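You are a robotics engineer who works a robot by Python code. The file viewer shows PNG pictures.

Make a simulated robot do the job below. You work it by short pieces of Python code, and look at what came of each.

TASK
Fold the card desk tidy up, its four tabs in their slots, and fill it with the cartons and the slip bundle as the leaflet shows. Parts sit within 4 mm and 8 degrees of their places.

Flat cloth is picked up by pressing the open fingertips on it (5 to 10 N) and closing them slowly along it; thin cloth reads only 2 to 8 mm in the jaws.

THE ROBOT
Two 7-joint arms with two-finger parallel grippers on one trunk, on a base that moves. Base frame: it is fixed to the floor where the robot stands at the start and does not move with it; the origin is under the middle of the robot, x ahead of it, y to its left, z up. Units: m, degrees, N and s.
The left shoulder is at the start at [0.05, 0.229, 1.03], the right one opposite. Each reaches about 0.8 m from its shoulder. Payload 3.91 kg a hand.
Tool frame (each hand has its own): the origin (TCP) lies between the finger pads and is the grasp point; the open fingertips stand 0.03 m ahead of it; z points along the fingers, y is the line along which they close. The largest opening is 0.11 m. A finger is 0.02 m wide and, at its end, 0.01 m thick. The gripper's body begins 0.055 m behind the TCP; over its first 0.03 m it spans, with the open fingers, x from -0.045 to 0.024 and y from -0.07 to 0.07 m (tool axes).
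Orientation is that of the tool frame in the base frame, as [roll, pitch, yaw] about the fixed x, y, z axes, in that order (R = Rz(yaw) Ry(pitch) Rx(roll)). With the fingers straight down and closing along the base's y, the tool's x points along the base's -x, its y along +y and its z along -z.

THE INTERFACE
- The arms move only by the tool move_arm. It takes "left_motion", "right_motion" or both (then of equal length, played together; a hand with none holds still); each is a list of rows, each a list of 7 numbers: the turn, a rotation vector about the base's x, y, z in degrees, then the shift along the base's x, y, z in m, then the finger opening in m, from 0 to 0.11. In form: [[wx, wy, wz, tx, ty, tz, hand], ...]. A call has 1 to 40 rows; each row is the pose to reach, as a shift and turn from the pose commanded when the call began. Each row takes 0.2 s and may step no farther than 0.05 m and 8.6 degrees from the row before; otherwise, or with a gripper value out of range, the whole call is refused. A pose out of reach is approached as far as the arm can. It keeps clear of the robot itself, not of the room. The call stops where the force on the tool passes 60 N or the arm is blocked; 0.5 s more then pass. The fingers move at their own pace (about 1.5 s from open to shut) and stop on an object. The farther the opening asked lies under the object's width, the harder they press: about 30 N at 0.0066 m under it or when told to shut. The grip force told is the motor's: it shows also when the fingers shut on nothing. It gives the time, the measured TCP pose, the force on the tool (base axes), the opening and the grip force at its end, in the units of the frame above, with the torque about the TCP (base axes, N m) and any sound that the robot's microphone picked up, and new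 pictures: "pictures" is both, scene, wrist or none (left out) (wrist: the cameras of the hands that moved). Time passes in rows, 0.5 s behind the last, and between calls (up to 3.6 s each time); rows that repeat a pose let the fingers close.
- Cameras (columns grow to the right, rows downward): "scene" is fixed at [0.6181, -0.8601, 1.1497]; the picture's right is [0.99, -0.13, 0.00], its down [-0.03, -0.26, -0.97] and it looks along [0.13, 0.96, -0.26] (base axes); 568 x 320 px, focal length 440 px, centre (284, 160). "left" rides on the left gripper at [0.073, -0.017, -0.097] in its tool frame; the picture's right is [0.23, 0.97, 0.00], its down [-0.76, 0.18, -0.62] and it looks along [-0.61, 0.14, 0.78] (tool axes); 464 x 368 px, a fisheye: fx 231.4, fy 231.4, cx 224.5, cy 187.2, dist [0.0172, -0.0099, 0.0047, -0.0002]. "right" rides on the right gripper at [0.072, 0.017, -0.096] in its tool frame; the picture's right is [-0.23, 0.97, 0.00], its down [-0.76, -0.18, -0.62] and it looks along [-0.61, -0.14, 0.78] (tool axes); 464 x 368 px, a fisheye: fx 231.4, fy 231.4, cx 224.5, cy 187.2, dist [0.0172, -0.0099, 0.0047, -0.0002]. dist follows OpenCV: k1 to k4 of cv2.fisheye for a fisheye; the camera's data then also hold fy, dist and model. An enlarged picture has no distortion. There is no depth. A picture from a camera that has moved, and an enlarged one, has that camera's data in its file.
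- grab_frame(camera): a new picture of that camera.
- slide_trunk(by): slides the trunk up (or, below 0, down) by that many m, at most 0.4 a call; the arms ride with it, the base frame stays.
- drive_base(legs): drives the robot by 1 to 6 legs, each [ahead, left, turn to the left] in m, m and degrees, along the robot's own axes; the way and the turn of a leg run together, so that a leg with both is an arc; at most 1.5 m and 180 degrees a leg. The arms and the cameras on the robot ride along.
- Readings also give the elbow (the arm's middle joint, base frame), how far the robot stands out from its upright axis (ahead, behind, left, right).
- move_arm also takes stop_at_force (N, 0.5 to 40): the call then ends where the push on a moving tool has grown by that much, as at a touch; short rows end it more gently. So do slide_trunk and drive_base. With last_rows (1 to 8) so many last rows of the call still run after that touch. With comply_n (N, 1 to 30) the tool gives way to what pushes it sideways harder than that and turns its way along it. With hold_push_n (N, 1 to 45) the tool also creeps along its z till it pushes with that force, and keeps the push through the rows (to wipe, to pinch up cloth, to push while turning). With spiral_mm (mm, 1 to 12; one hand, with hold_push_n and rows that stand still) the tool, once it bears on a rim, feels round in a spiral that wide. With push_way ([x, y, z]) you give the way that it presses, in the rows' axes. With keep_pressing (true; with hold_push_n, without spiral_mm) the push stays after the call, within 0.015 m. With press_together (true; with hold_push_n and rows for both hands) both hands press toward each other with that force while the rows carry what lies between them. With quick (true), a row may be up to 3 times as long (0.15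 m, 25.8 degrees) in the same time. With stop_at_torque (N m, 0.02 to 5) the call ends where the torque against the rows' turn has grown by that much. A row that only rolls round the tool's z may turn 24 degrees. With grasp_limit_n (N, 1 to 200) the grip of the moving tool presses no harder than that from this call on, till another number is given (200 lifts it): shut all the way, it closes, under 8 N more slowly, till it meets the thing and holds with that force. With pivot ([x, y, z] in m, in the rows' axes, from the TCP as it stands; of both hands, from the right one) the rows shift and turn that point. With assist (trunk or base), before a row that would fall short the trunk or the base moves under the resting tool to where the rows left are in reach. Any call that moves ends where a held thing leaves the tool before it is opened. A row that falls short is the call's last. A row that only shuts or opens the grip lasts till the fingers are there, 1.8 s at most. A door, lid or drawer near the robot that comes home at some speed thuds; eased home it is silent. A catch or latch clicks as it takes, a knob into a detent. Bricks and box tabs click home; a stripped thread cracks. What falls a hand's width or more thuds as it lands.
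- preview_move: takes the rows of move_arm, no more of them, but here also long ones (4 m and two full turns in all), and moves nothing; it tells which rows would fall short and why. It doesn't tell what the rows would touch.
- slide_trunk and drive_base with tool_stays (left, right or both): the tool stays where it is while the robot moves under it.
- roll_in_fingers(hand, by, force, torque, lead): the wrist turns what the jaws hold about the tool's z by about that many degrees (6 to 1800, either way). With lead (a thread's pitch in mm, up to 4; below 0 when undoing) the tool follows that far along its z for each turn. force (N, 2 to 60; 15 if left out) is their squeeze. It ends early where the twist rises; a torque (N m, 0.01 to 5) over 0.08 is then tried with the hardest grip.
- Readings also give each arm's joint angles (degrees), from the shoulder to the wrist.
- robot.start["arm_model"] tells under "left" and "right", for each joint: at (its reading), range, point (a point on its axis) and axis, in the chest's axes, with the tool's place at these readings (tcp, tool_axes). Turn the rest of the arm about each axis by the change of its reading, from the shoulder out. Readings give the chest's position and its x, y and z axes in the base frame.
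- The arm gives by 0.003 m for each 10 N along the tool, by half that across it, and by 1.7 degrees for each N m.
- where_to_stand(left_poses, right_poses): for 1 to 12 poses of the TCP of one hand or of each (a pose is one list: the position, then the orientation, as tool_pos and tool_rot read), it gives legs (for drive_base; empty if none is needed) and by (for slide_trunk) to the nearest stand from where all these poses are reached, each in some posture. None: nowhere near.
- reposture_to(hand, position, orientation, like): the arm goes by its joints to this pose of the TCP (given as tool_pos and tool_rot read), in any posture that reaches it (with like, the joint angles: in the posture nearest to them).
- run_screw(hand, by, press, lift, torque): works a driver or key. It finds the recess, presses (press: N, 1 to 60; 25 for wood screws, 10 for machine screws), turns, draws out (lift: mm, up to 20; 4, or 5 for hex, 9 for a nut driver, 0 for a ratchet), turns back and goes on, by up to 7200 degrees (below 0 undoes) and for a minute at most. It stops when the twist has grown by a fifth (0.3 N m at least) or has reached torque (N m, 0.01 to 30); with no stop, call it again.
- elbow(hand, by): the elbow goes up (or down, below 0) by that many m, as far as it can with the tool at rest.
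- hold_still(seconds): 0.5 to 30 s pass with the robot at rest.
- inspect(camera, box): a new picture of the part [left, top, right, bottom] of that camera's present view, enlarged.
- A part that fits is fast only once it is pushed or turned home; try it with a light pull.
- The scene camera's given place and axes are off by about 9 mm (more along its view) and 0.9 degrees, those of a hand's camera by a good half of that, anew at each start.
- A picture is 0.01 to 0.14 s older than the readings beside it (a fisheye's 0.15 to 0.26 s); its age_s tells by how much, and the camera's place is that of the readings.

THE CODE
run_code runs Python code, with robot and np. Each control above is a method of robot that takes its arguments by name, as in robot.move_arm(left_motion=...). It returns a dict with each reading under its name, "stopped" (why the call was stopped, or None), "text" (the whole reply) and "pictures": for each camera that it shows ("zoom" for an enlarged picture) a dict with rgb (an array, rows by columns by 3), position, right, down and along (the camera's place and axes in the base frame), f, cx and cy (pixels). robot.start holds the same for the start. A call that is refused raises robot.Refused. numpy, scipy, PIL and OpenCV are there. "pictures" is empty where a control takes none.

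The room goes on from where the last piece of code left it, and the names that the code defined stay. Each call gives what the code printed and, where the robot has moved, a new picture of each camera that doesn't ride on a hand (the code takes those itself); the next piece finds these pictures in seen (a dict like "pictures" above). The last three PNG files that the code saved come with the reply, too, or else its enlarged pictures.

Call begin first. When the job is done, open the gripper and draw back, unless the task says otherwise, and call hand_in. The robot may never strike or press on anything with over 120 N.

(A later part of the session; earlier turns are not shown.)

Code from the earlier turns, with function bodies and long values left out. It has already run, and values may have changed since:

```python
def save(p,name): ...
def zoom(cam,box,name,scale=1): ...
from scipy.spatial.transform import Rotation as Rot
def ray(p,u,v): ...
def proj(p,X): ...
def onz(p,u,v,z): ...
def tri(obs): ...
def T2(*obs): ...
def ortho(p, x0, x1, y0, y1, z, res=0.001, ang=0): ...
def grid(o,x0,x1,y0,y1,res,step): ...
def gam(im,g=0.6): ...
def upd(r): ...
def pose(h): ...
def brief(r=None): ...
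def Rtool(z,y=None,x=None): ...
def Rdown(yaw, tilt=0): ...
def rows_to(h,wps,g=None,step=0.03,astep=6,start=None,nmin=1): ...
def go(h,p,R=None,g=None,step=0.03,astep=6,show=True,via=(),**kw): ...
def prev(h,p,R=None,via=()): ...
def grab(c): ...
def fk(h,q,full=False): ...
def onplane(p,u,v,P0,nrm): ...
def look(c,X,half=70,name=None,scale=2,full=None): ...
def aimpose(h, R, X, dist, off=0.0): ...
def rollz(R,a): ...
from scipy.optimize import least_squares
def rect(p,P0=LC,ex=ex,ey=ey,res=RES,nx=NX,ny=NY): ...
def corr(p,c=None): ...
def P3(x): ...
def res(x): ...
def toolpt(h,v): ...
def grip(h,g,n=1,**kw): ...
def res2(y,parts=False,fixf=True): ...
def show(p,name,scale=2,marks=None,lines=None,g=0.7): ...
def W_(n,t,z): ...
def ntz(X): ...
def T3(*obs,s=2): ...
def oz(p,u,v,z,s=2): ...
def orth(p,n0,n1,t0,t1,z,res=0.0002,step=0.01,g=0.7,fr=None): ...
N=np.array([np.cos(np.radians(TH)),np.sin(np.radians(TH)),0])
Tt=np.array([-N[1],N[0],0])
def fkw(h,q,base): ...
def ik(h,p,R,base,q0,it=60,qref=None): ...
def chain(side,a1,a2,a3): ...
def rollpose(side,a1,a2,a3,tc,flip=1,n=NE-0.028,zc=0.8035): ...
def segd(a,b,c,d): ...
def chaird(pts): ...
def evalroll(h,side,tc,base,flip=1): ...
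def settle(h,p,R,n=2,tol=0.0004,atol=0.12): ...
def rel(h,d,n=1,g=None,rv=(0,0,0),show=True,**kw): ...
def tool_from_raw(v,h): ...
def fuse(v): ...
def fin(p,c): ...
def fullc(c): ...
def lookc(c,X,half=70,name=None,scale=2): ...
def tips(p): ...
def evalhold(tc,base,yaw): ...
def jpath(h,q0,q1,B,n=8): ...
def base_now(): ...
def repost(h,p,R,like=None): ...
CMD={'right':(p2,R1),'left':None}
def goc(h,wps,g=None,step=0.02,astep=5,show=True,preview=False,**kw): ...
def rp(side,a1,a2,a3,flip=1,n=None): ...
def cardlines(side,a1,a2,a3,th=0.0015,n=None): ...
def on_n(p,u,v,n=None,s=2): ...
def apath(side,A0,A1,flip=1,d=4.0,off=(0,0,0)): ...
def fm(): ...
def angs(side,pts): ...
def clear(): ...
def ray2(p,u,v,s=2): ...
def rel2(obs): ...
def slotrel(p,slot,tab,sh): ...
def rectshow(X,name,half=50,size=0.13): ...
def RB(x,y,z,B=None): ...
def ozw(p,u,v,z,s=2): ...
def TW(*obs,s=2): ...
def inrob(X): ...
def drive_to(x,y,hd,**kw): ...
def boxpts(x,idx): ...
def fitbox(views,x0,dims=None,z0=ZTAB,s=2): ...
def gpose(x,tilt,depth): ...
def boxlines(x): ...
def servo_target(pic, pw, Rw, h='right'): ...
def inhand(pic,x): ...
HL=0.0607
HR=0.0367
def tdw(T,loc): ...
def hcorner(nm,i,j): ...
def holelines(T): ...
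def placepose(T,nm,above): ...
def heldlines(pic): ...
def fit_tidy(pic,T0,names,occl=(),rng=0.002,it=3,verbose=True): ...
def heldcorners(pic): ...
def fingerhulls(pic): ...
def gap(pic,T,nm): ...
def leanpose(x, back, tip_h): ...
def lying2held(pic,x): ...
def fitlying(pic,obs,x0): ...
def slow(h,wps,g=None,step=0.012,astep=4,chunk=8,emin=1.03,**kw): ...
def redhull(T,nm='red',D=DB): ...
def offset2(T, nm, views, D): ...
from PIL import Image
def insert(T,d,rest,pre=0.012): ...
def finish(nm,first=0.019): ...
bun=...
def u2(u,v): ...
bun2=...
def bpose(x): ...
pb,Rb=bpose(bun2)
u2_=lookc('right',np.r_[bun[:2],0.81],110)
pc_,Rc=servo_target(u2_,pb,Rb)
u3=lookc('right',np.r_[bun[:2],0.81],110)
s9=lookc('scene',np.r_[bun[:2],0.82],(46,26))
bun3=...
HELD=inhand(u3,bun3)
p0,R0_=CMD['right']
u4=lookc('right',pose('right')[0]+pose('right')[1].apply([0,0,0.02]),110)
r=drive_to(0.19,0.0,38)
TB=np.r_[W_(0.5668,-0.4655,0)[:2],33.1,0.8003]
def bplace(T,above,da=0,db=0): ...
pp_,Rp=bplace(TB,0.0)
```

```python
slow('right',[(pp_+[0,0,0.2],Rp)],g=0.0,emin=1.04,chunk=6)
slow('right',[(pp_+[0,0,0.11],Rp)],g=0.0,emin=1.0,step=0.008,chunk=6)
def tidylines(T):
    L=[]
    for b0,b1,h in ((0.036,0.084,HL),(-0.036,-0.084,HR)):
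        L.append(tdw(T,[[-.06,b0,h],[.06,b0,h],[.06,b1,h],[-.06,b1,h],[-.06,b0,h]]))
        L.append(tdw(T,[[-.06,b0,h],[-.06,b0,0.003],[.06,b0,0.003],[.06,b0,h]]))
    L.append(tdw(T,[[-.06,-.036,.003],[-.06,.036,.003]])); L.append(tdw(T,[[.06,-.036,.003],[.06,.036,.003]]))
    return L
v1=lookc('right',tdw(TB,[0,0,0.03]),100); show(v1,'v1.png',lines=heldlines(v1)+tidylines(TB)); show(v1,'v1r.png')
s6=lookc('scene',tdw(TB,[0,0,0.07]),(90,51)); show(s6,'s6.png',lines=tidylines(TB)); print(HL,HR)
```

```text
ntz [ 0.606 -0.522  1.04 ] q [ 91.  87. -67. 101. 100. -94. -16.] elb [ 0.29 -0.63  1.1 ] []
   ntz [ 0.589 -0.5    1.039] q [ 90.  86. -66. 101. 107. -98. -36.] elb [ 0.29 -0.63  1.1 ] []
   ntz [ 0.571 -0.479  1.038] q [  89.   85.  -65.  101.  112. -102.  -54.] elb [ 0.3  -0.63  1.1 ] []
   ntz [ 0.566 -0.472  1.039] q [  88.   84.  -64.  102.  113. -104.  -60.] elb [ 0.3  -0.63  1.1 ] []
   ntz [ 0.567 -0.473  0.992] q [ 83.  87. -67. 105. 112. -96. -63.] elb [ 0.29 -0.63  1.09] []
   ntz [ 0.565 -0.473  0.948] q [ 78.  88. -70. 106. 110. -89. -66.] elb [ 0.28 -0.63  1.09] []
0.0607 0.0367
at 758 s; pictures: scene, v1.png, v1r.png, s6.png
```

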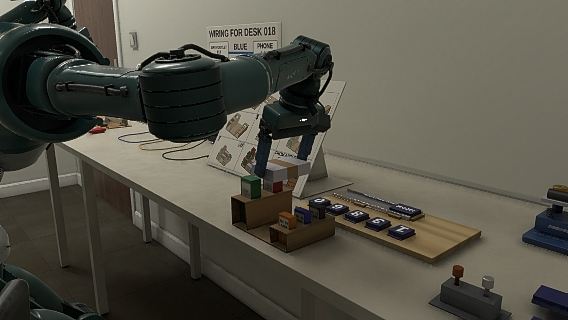

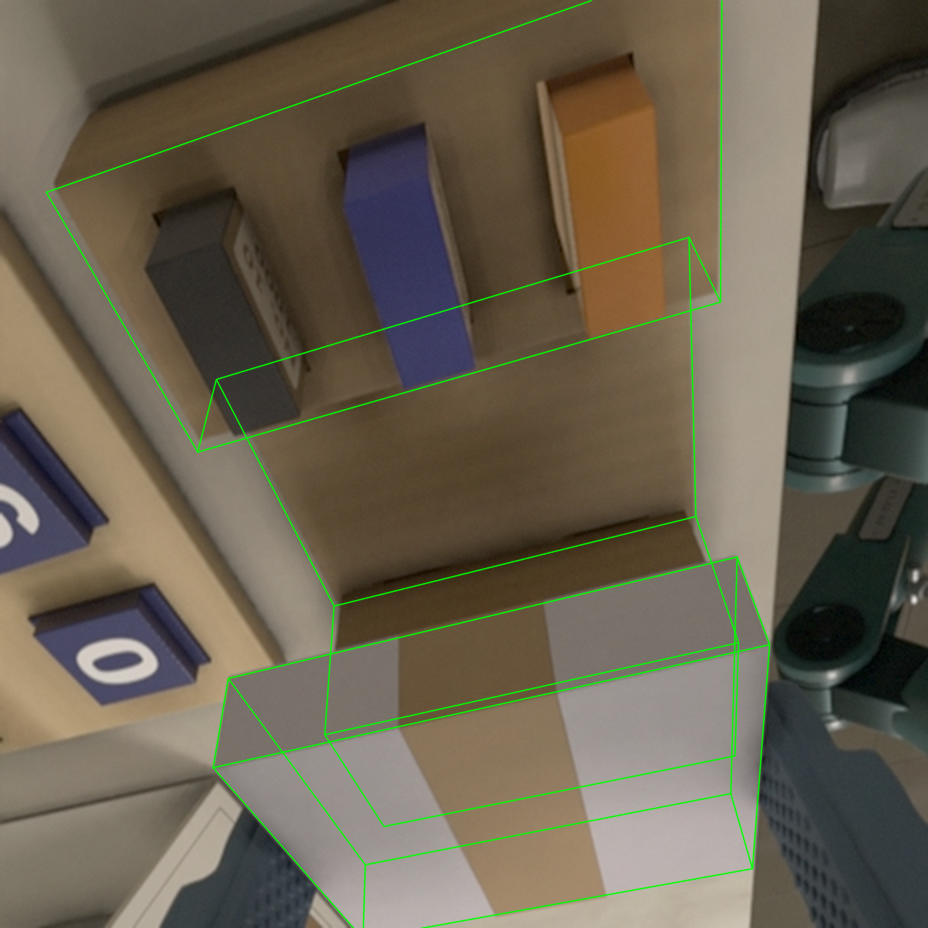

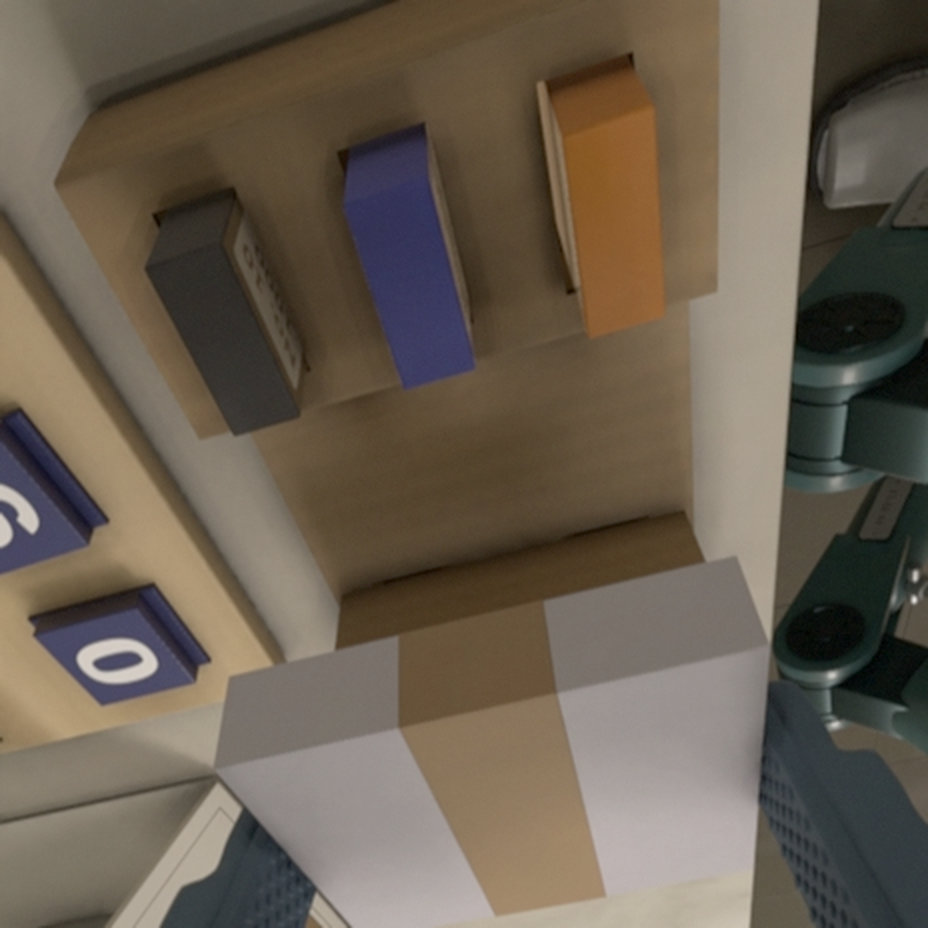

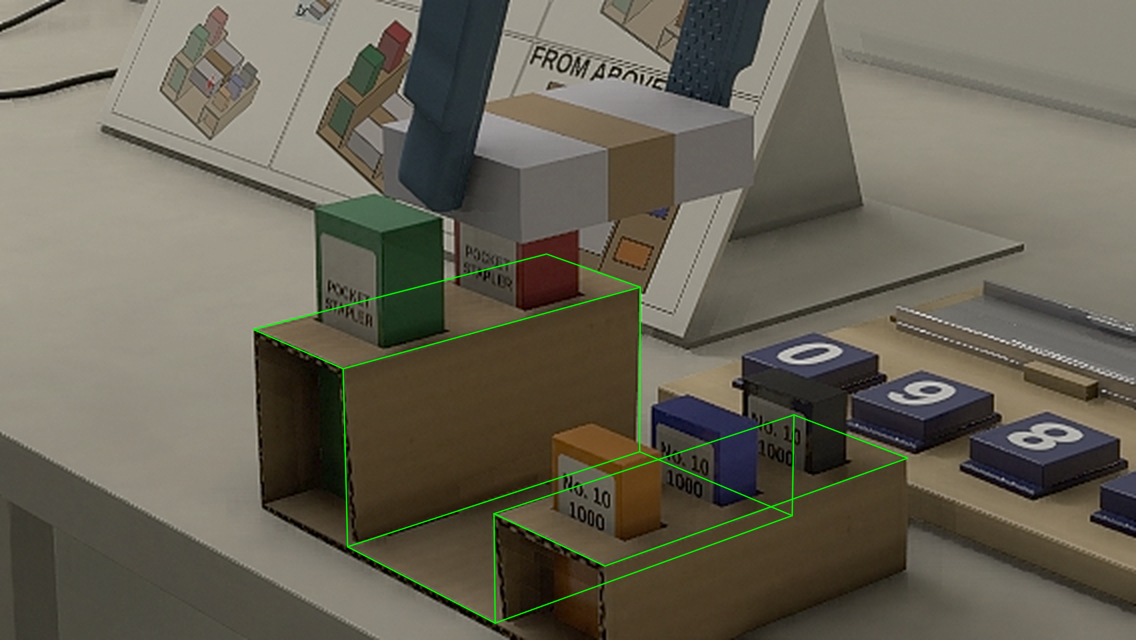

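```python
p0,R0_=CMD['right']
r=goc('right',[(p0+[0,0,-0.043],R0_)],g=0.0,step=0.004,stop_at_force=2.5)
v2=lookc('right',tdw(TB,[0,-0.01,0.04]),115); show(v2,'v2r.png')
s6=lookc('scene',tdw(TB,[0,0,0.045]),(66,38)); show(s6,'s6.png')
```

```text
t 760.9 stopped None
  left [0.2151 0.502  1.0995] [-179.7   24.6 -111.9] F [-0.4  0.9 -0.1] M [ 0.   -0.01  0.02] w 0.11 g 0.1 
     q [ 147.7   84.3 -107.4  128.6  -84.5  110.3 -109.5] elb [-0.074   0.4716  1.1279]
  right [ 0.7327 -0.0855  0.9056] [-179.8   19.7  -57. ] F [-0.5 -0.5 -2.2] M [ 0.01 -0.01  0.  ] w 0.0906 g 17.0 
     q [ 72.8  88.7 -73.6 106.7 107.7 -81.8 -68.4] elb [ 0.584  -0.3767  1.0906]
   ["right joints allow a turn about the tool's z of: [240.0, -100.0]"]
  err ntz mm [-0.3 -0.5  0.2] deg [ 0.02 -0.13 -0.04]
at 761 s; pictures: scene, v2r.png, s6.png
```

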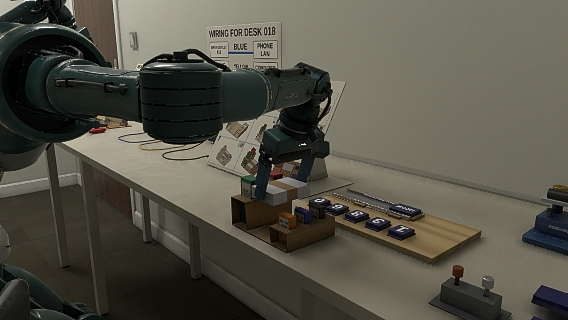

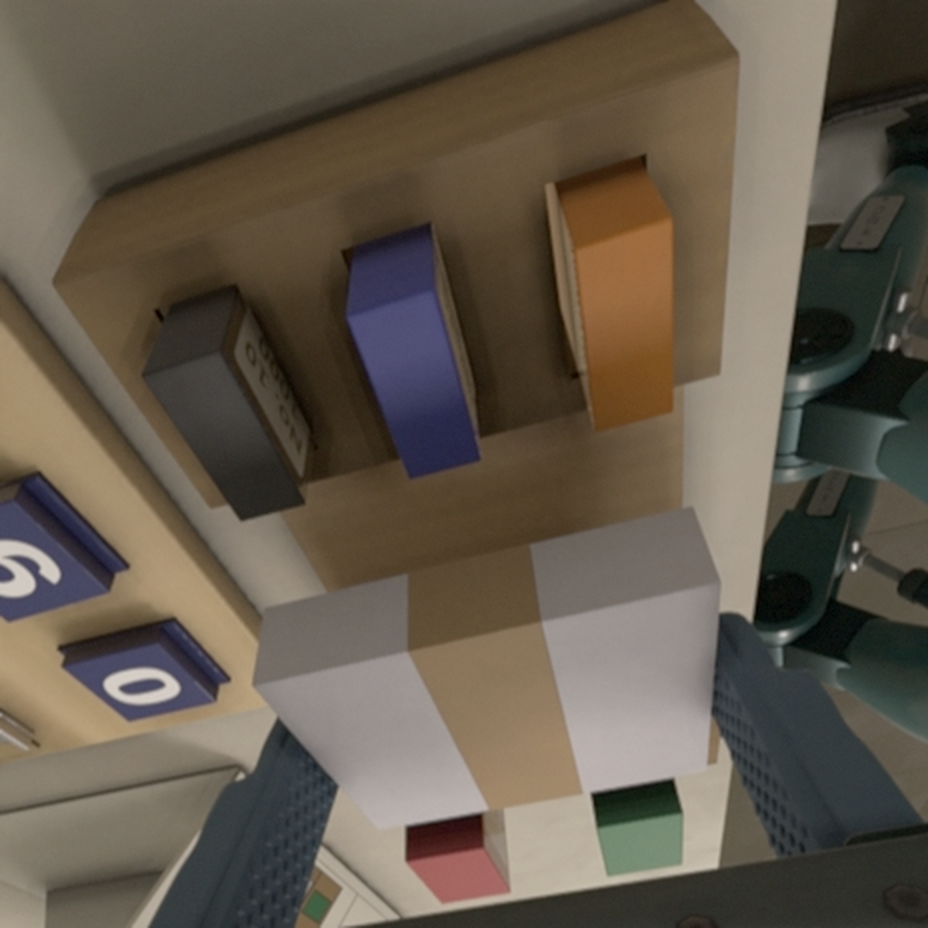

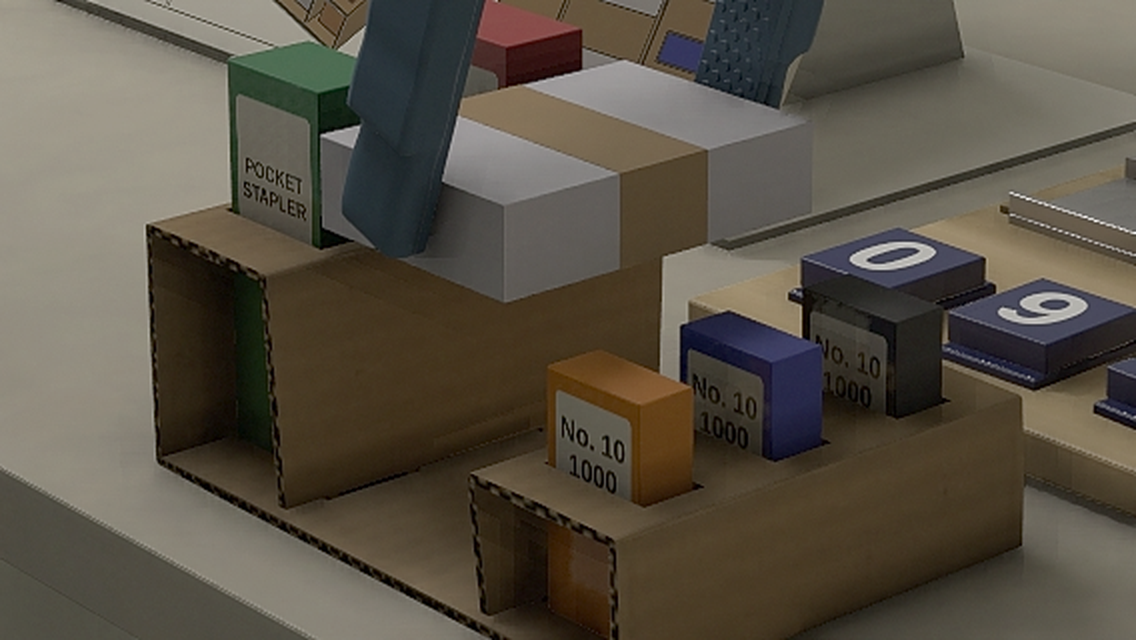

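```python
DBU=np.array([0.0649,0.0911,0.0212])
def offb(T,views,z0):
    # tidy points: (sa, kind, h, u, v); kind: 'Lo','Li','Ri','Ro'
    def f(x):
        out=[]; A,B,bl,br=x[4:8]
        for k,(p,tp,bp) in enumerate(views):
            o=x[8+3*k:11+3*k]
            for sa,kd,h,u,v in tp:
                out+=list((proj(p,tdw(T,[sa*A,{'Lo':B,'Ro':-B,'Li':bl,'Ri':-br}[kd],h])+o)[0]+.5)*2-.5-[u,v])
            for i,j,kk,u,v in bp:
                q=Rot.from_euler('z',90+x[3],degrees=True).apply([i*DBU[0]/2,j*DBU[1]/2,kk*DBU[2]])+[0,0,0.003]+x[:3]
                out+=list((proj(p,tdw(T,q)+o)[0]+.5)*2-.5-[u,v])
            out+=list(o/(0.003 if p['cam']=='scene' else 0.0015))
        out+=list((x[4:8]-[0.06,0.084,0.036,0.036])/0.001)
        return np.array(out)
    n=3*len(views)
    r=least_squares(f,np.r_[0,0,z0,0,0.06,0.084,0.036,0.036,np.zeros(n)],x_scale=np.r_[.001,.001,.001,1,np.full(4+n,.001)])
    print('bundle - place (depth,left,up) mm',(r.x[:3]*1000).round(2),'yaw %.2f'%r.x[3],'A,B,bl,br',(r.x[4:8]*1000).round(1),'offs',(r.x[8:]*1000).round(1),'rms %.2f'%np.sqrt((r.fun**2).mean())); print(r.fun.round(0)); return r.x
VH=(v2,[(1,'Ro',HR,54,281),(-1,'Ro',HR,739,54),(1,'Ri',HR,212,508),(-1,'Ri',HR,720,374),(1,'Ro',0.001,104,197),(-1,'Lo',HL,716,763)],
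       [(-1,-1,0,264,609),(-1,1,0,691,507),(-1,-1,1,254,686),(-1,1,1,719,582),(1,-1,1,379,828),(1,1,1,705,770)])
VSn=(s6,[(-1,'Lo',HL,147,225),(-1,'Li',HL,268,277),(-1,'Ri',HR,470,474),(-1,'Ro',HR,618,541),(1,'Ro',HR,1022,395),(1,'Ro',0.0,1022,546),(-1,'Lo',0.0,157,465)],
       [(-1,1,1,505,205),(-1,1,0,505,302),(-1,-1,1,812,118),(-1,-1,0,812,212),(1,1,1,322,135),(1,1,0,323,230),(1,-1,1,628,60)])
xb=offb(TB,[VH,VSn],0.067)
offb(TB,[VH],0.067);
```

```text
bundle - place (depth,left,up) mm [-0.67  1.2  67.44] yaw 0.05 A,B,bl,br [59.8 84.1 36.2 36.4] offs [ 0.3 -0.2 -1.   0.7  2.  -1.2] rms 1.86
[-0.  0. -0. -5.  2.  1.  1. -1. -0.  9.  2. -0.  1.  1.  0.  0. -2. -1. -1. -1. -1.  0.  0. -1.  0. -0. -1.  1. -1.  0. -0.  2. -3.  2.  0.  2.  2. -3.  3.
 -1.  0. -1.  1.  0. -1.  1.  3.  0. -2. -1.  1. -0. -5. -3.  0.  0.  1. -0. -0.  0.  0.  0.]
bundle - place (depth,left,up) mm [-0.48  3.13 65.27] yaw 0.07 A,B,bl,br [58.7 82.9 36.  35.9] offs [ 1.1 -1.9  1.2] rms 1.82
[ 0. -1. -2. -5.  2.  0. -1. -1.  1.  7.  2.  1.  1.  1.  1.  1. -1. -1. -0. -0. -1.  0.  0. -1.  1. -1.  1. -1. -1.  0. -0.]
at 761 s; pictures: none, as the robot has not moved
```

```python
p0,R0_=CMD['right']; cor=0.0006*N-0.0012*Tt
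goc('right',[(p0+cor,R0_)],g=0.0,show=False)
r=goc('right',[(p0+cor+[0,0,-0.026],R0_)],g=0.0,step=0.002,stop_at_force=2.0,show=False); print(r['stopped']); fm()
if not r['stopped']:
    r=goc('right',[(p0+cor+[0,0,-0.053],R0_)],g=0.0,step=0.002,stop_at_force=2.0); fm()
v3=lookc('right',tdw(TB,[0,-0.01,0.03]),125); show(v3,'v3r.png')
s6=lookc('scene',tdw(TB,[0,0,0.045]),(66,38)); show(s6,'s6.png')
```

```text
None
   R F ntz [-0.04  0.21 -1.06] M ntz [0.011 0.017 0.   ] | L F [ 0.14 -0.07  0.04] M [-0.01  0.02  0.02] w 0.0906 []
t 768.5 stopped None
  left [0.2151 0.502  1.0994] [-179.7   24.6 -111.9] F [-0.1 -0.6 -0.3] M [ 0.   -0.02 -0.03] w 0.11 g 0.1 
     q [ 147.7   84.3 -107.4  128.6  -84.5  110.3 -109.5] elb [-0.074   0.4716  1.1279]
  right [ 0.7331 -0.0855  0.8516] [-179.9   19.9  -57. ] F [-0.2 -0.3 -1.2] M [-0.02  0.01  0.  ] w 0.0906 g 17.1 
     q [ 67.1  87.6 -77.2 105.2 105.3 -73.4 -71.4] elb [ 0.5863 -0.373   1.0819]
   ["right joints allow a turn about the tool's z of: [240.0, -100.0]"]
  err ntz mm [-0.6  0.5 -0.8] deg [ 0.22 -0.04 -0.01]
   R F ntz [ 0.07 -0.11 -1.09] M ntz [-0.014  0.033  0.   ] | L F [-0.48 -0.2  -0.12] M [ 0.01 -0.01  0.01] w 0.0906 []
at 769 s; pictures: scene, v3r.png, s6.png
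```

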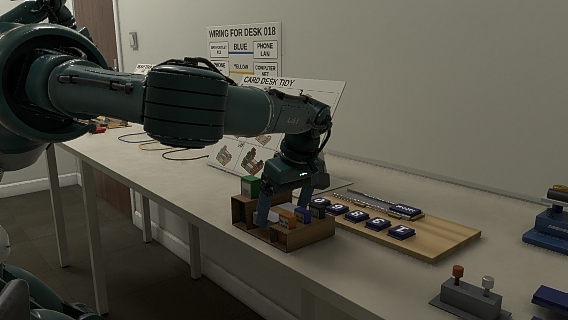

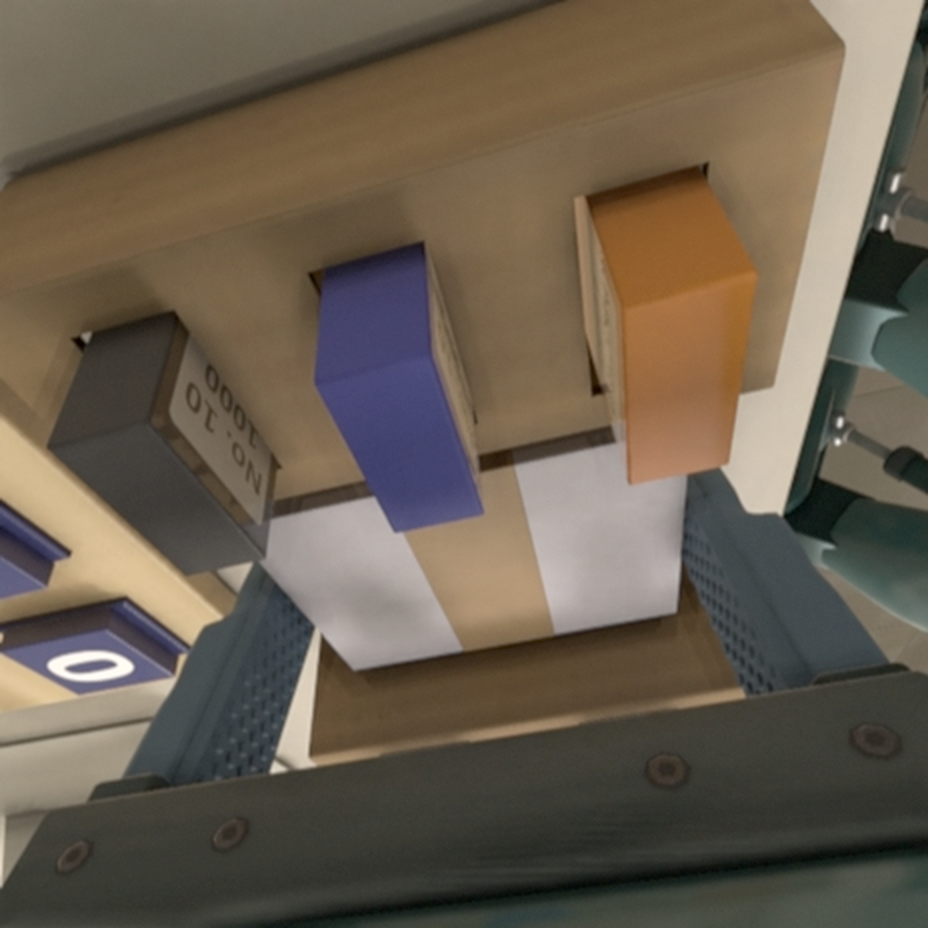

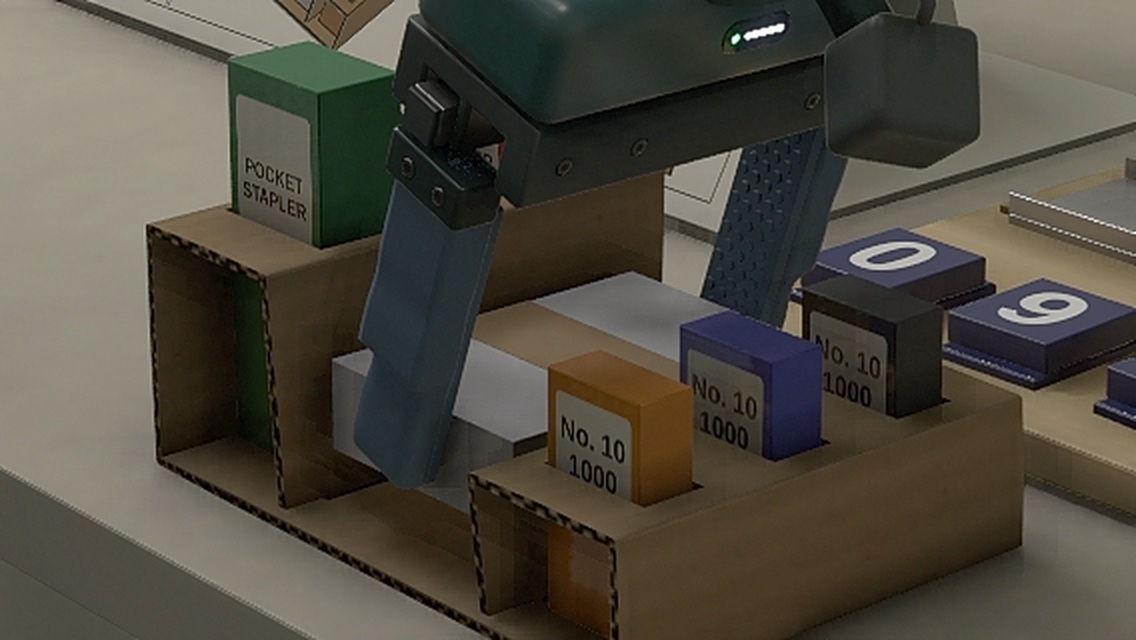

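```python
p0,R0_=CMD['right']
r=goc('right',[(p0+[0,0,-0.008],R0_)],g=0.0,step=0.002,stop_at_force=2.0,show=False); print(r['stopped'])
if not r['stopped']:
    r=rel('right',[0,0,-0.009],n=12,stop_at_force=2.5,show=False); print(r['stopped'])
CMD['right']=pose('right'); fm()
P,R=pose('right'); print(ntz(P+R.apply(HELD[0])))
v4=lookc('right',tdw(TB,[0,0,0.025]),125); show(v4,'v4r.png')
s6=lookc('scene',tdw(TB,[0,0,0.045]),(66,38)); show(s6,'s6.png')
```

```text
None
stopped in row 11 (right hand): the force on the tool changed by as much as was asked; the commanded pose now lies on the row's line, as far along as the tool got
   R F ntz [-0.13 -0.16 -0.09] M ntz [-0.061 -0.02   0.   ] | L F [ 0.02 -0.1  -0.42] M [-0.02 -0.03 -0.03] w 0.0906 []
[ 0.5672 -0.4657  0.8035]
at 774 s; pictures: scene, v4r.png, s6.png
```

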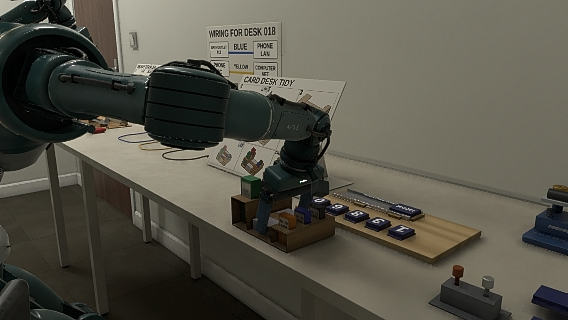

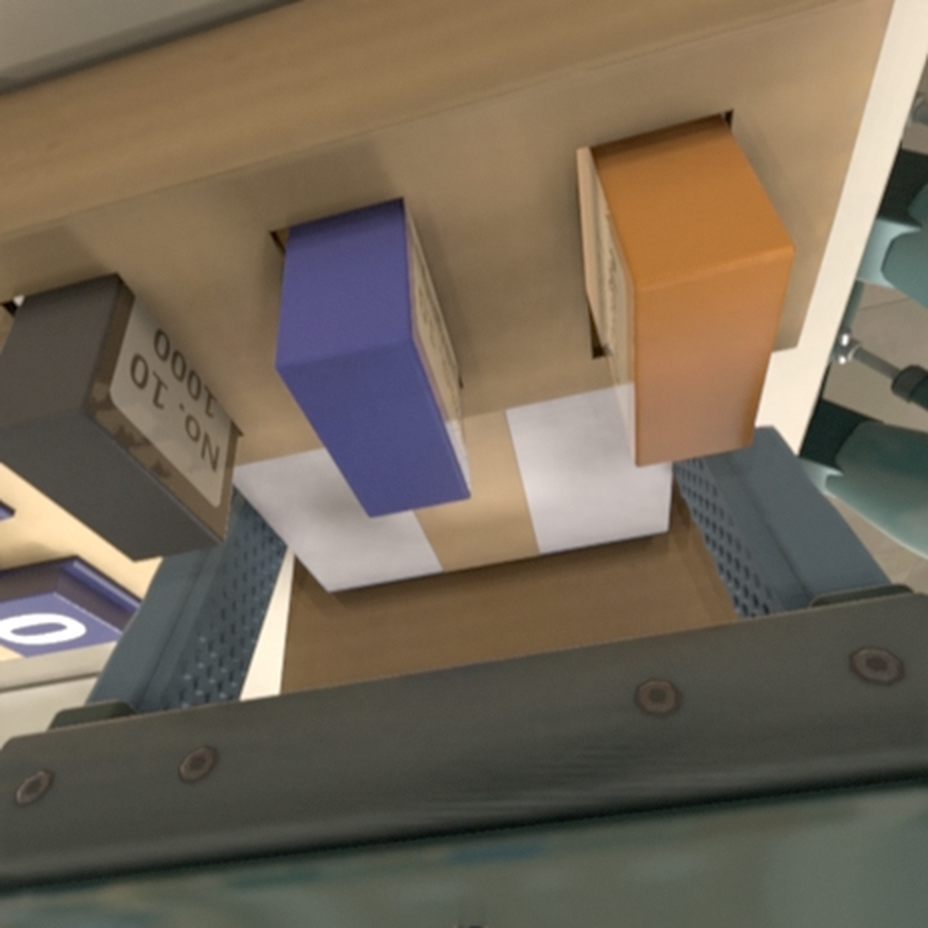

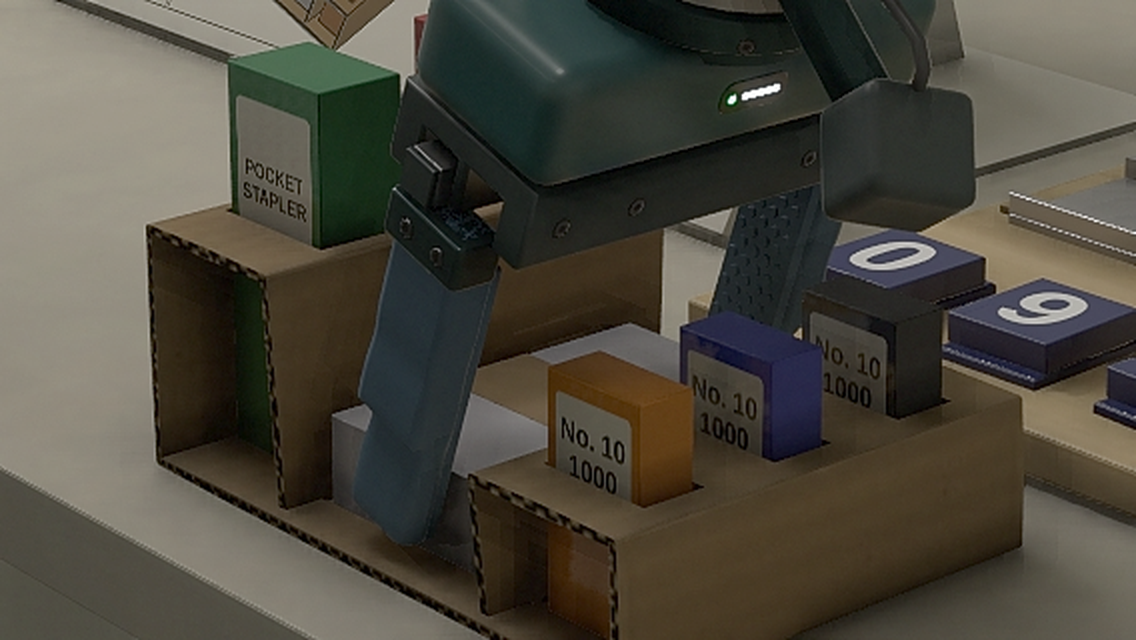

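```python
r=grip('right',0.102); brief(r); fm()
p0,R0_=CMD['right']
r=goc('right',[(p0+[0,0,0.05],R0_)],g=0.102,step=0.004,stop_at_force=3,show=False); print(r['stopped'])
assert not r['stopped']
slow('right',[(p0+[0,0,0.17],R0_)],g=0.102,emin=1.0,step=0.01)
Rv=Rdown(33.1,24); pv=aimpose('right',Rv,tdw(TB,[0,0,0.03]),0.27); print(ntz(pv))
print(goc('right',[(pv,Rv)],preview=True))
s6=lookc('scene',tdw(TB,[0,0,0.045]),(66,38)); show(s6,'s6.png')
v5=lookc('right',tdw(TB,[0,0,0.03]),100); show(v5,'v5r.png')
```

```text
t 774.3 stopped None
  left [0.2151 0.502  1.0994] [-179.7   24.6 -111.9] F [ 0.  -0.7 -0.4] M [-0.03  0.   -0.03] w 0.11 g 0.2 
     q [ 147.7   84.3 -107.4  128.6  -84.5  110.3 -109.5] elb [-0.074   0.4716  1.1279]
  right [ 0.7331 -0.0848  0.8386] [-179.9   19.7  -57. ] F [ 0.  -0.5  0.1] M [ 0.02 -0.02 -0.02] w 0.1017 g 0.0 
     q [ 65.6  87.1 -78.  104.9 104.7 -71.3 -71.9] elb [ 0.5856 -0.3707  1.0791]
   ["right joints allow a turn about the tool's z of: [240.0, -100.0]"]
   R F ntz [0.05 0.19 0.36] M ntz [0.025 0.02  0.03 ] | L F [ 0.06  0.28 -0.26] M [-0.02 -0.03 -0.03] w 0.1017 []
None
   ntz [ 0.567 -0.474  0.968] q [ 76.  88. -65. 105. 110. -92. -65.] elb [ 0.29 -0.63  1.09] []
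   ntz [ 0.568 -0.473  1.009] q [  79.   86.  -61.  104.  112. -100.  -62.] elb [ 0.3  -0.63  1.09] []
[ 0.4716 -0.4823  0.9523]
every row is in reach
at 781 s; pictures: scene, s6.png, v5r.png
```

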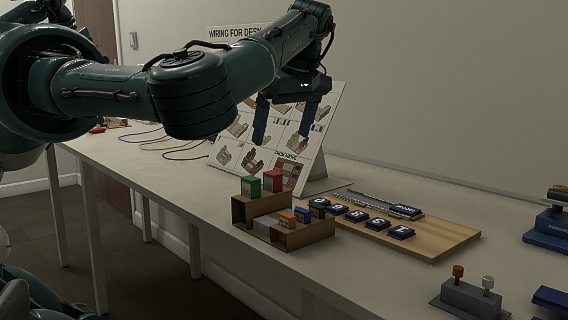

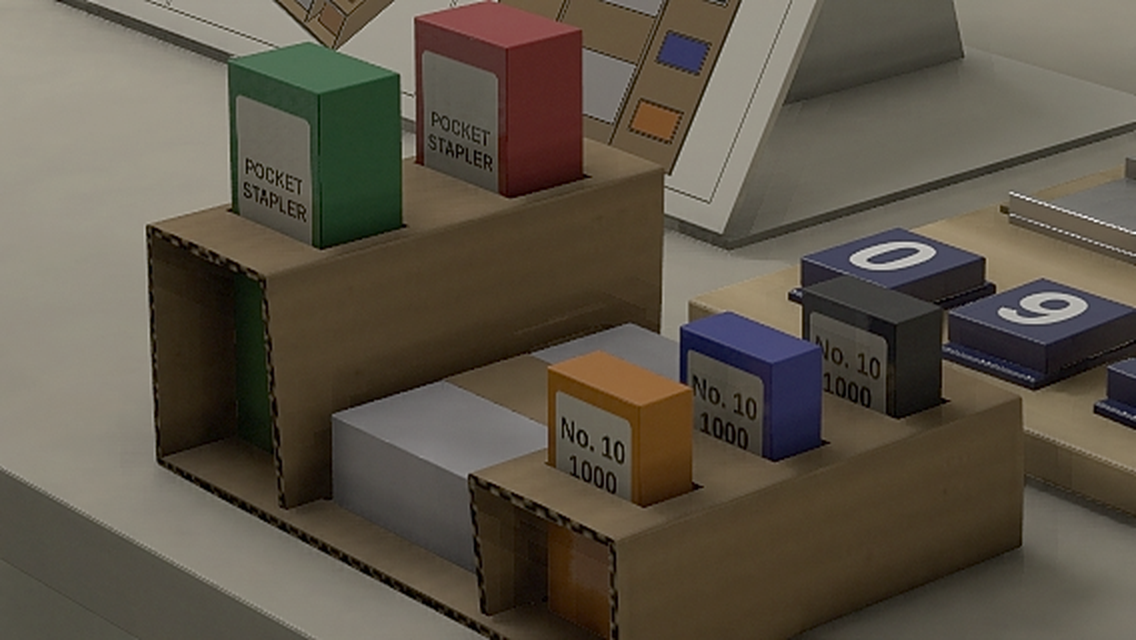

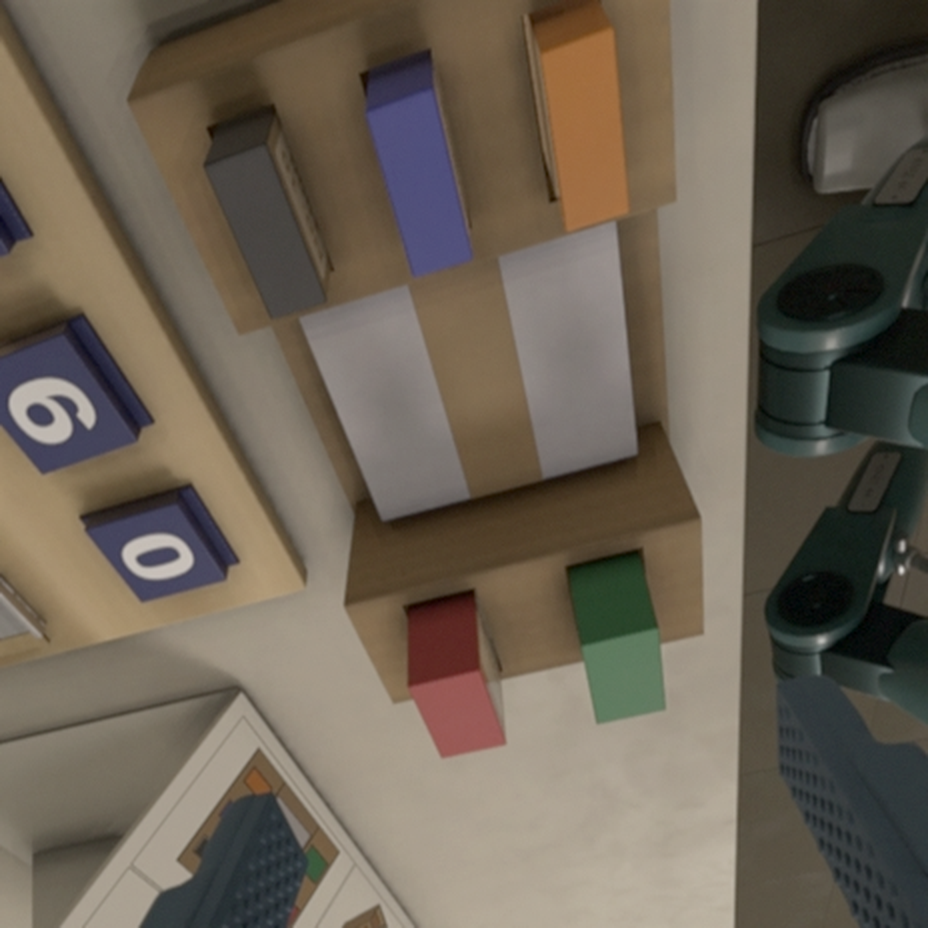

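```python
slow('right',[(W_(0.625,-0.4825,1.03),Rdown(33.1,0))],g=0.11,emin=1.04,chunk=6)
v6=lookc('right',tdw(TB,[0,0,0.03]),95); show(v6,'v6r.png')
s6=lookc('scene',tdw(TB,[0,0,0.045]),(66,38))
print(ntz(v6['position']))
```

```text
ntz [ 0.581 -0.477  1.014] q [  80.   83.  -60.  103.  106. -101.  -37.] elb [ 0.31 -0.63  1.09] []
   ntz [ 0.596 -0.48   1.02 ] q [  82.   79.  -60.  102.   99. -104.  -13.] elb [ 0.33 -0.62  1.1 ] []
   ntz [ 0.611 -0.481  1.025] q [  83.   74.  -60.   99.   94. -110.   11.] elb [ 0.35 -0.62  1.1 ] []
   ntz [ 0.625 -0.484  1.03 ] q [  85.   69.  -61.   94.   90. -115.   29.] elb [ 0.38 -0.6   1.09] []
[ 0.5436 -0.4645  1.1368]
at 787 s; pictures: scene, v6r.png
```

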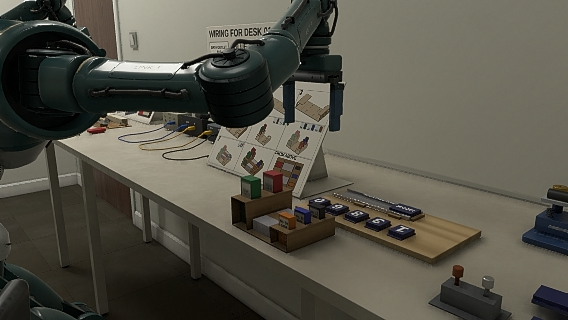

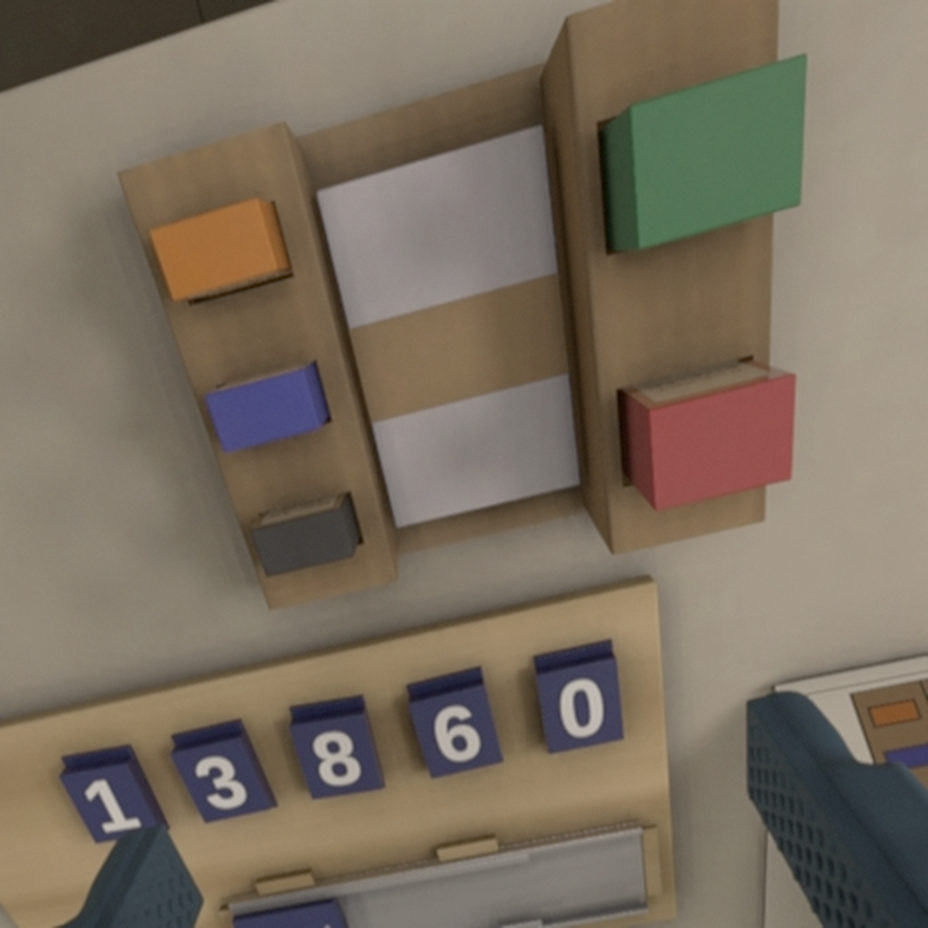

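```python
Rz=Rot.from_euler('z',TB[2],degrees=True)
def loc(u,v,h): return Rz.inv().apply(ozw(v6,u,v,TB[3]+h)-[TB[0],TB[1],TB[3]])[:2]
ref=[((118,173),HR,(-.06,-.084)),((286,122),HR,(-.06,-.036)),((270,609),HR,(.06,-.084)),((398,580),HR,(.06,-.036)),((566,17),HL,(-.06,.036)),((612,554),HL,(.06,.036)),((765,520),HL,(.06,.084))]
E=np.array([loc(*uv,h)-np.array(w) for uv,h,w in ref]); print('tidy corner res mm',(E*1000).round(1)); off=E.mean(0)
parts={'bundle':([(317,191),(541,125),(580,485),(396,527)],0.0242,(0,0)),
'green':([(630,105),(806,54),(801,205),(639,249)],0.0977,(-.028,.06)),
'red':([(645,407),(795,374),(792,478),(657,509)],0.0977,(.028,.06)),
'orange':([(150,231),(256,198),(275,271),(173,302)],0.058,(-.037,-.06)),
'blue':([(206,396),(305,368),(320,428),(224,452)],0.058,(0,-.06)),
'black':([(252,530),(341,507),(354,556),(267,576)],0.058,(.037,-.06))}
for k,(cs,h,w) in parts.items():
    Q=np.array([loc(*c,h) for c in cs])-off; e=(Q[1]-Q[0])+(Q[2]-Q[3])
    print(k,'top off mm',((Q.mean(0)-w)*1000).round(1),'yaw %.1f'%np.degrees(np.arctan2(-e[0],e[1])),'size',(np.linalg.norm(e)/2*1000).round(1),(np.linalg.norm(Q[3]-Q[0]+Q[2]-Q[1])/2*1000).round(1))
a=lookc('scene',tdw(TB,[-0.05,0.04,0.015]),(23,13)); show(a,'a.png',g=0.55)
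b=lookc('scene',tdw(TB,[-0.05,-0.05,0.015]),(23,13)); show(b,'b.png',g=0.55)
```

```text
tidy corner res mm [[-1.3  1.8]
 [-0.2  1.8]
 [-1.9 -0.4]
 [-1.  -0.7]
 [ 1.1  1.3]
 [ 0.4 -0.9]
 [ 1.3 -1.4]]
bundle top off mm [ 0.2 -0.8] yaw -1.2 size 65.0 91.3
green top off mm [1.8 1.1] yaw -1.1 size 35.5 23.7
red top off mm [1.1 0.5] yaw -1.7 size 35.7 23.8
orange top off mm [-1.5  0.7] yaw -0.4 size 29.4 15.0
blue top off mm [-1.4  0.2] yaw -0.8 size 30.1 14.8
black top off mm [-1.7 -0.6] yaw -0.7 size 29.6 14.5
at 787 s; pictures: a.png, b.png
```

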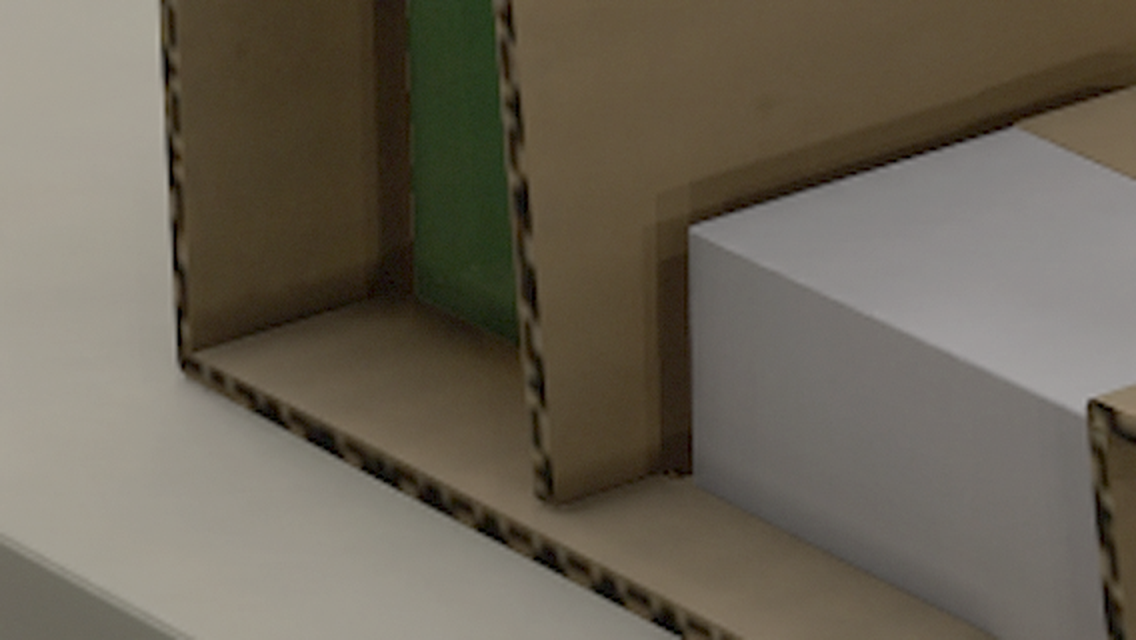

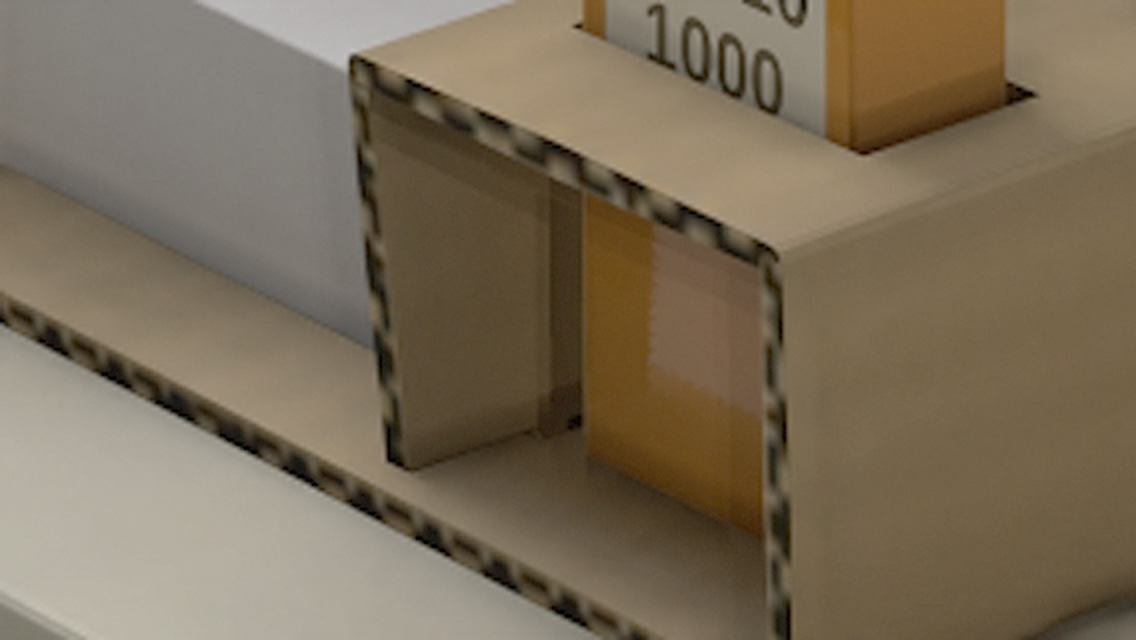

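```python
print(goc('right',[(W_(0.50,-0.58,1.07),Rdown(33.1,15))],preview=True))
slow('right',[(W_(0.58,-0.52,1.07),Rdown(33.1,10)),(W_(0.50,-0.58,1.07),Rdown(33.1,15))],g=0.11,emin=1.04,chunk=6); clear()
r=upd(robot.hold_still(seconds=5)); print([l for l in r['text'].split('\n') if 'hear' in l or 'sound' in l], r['right_gripper_width'], r['left_gripper_width'])
A=robot.start['pictures']['scene']['rgb']; Bq=robot.grab_frame(camera='scene')['pictures']['scene']['rgb']
Image.fromarray(np.vstack([A,Bq])).resize((1136,1280),Image.LANCZOS).save('cmp.png')
s7=lookc('scene',tdw(TB,[0,0,0.045]),(66,38)); show(s7,'s7.png')
print('change of the tidy picture',np.abs(s7['rgb'].astype(float)-s6['rgb']).mean())
```

```text
every row is in reach
   ntz [ 0.58  -0.52   1.071] q [  87.   82.  -55.  104.   93. -112.   27.] elb [ 0.31 -0.63  1.11] []
   ntz [ 0.526 -0.561  1.069] q [  85.   97.  -54.  110.   97. -106.   20.] elb [ 0.23 -0.64  1.11] []
   ntz [ 0.498 -0.581  1.071] q [  88.  104.  -56.  112.   99. -104.   15.] elb [ 0.19 -0.64  1.11] []
  chair clearance 0.125 elbow [ 0.51 -0.43  1.11] wrist [ 0.69 -0.24  1.25]
[] 0.1098 0.11
change of the tidy picture 1.5388460974178404
at 797 s; pictures: scene, cmp.png, s7.png
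```

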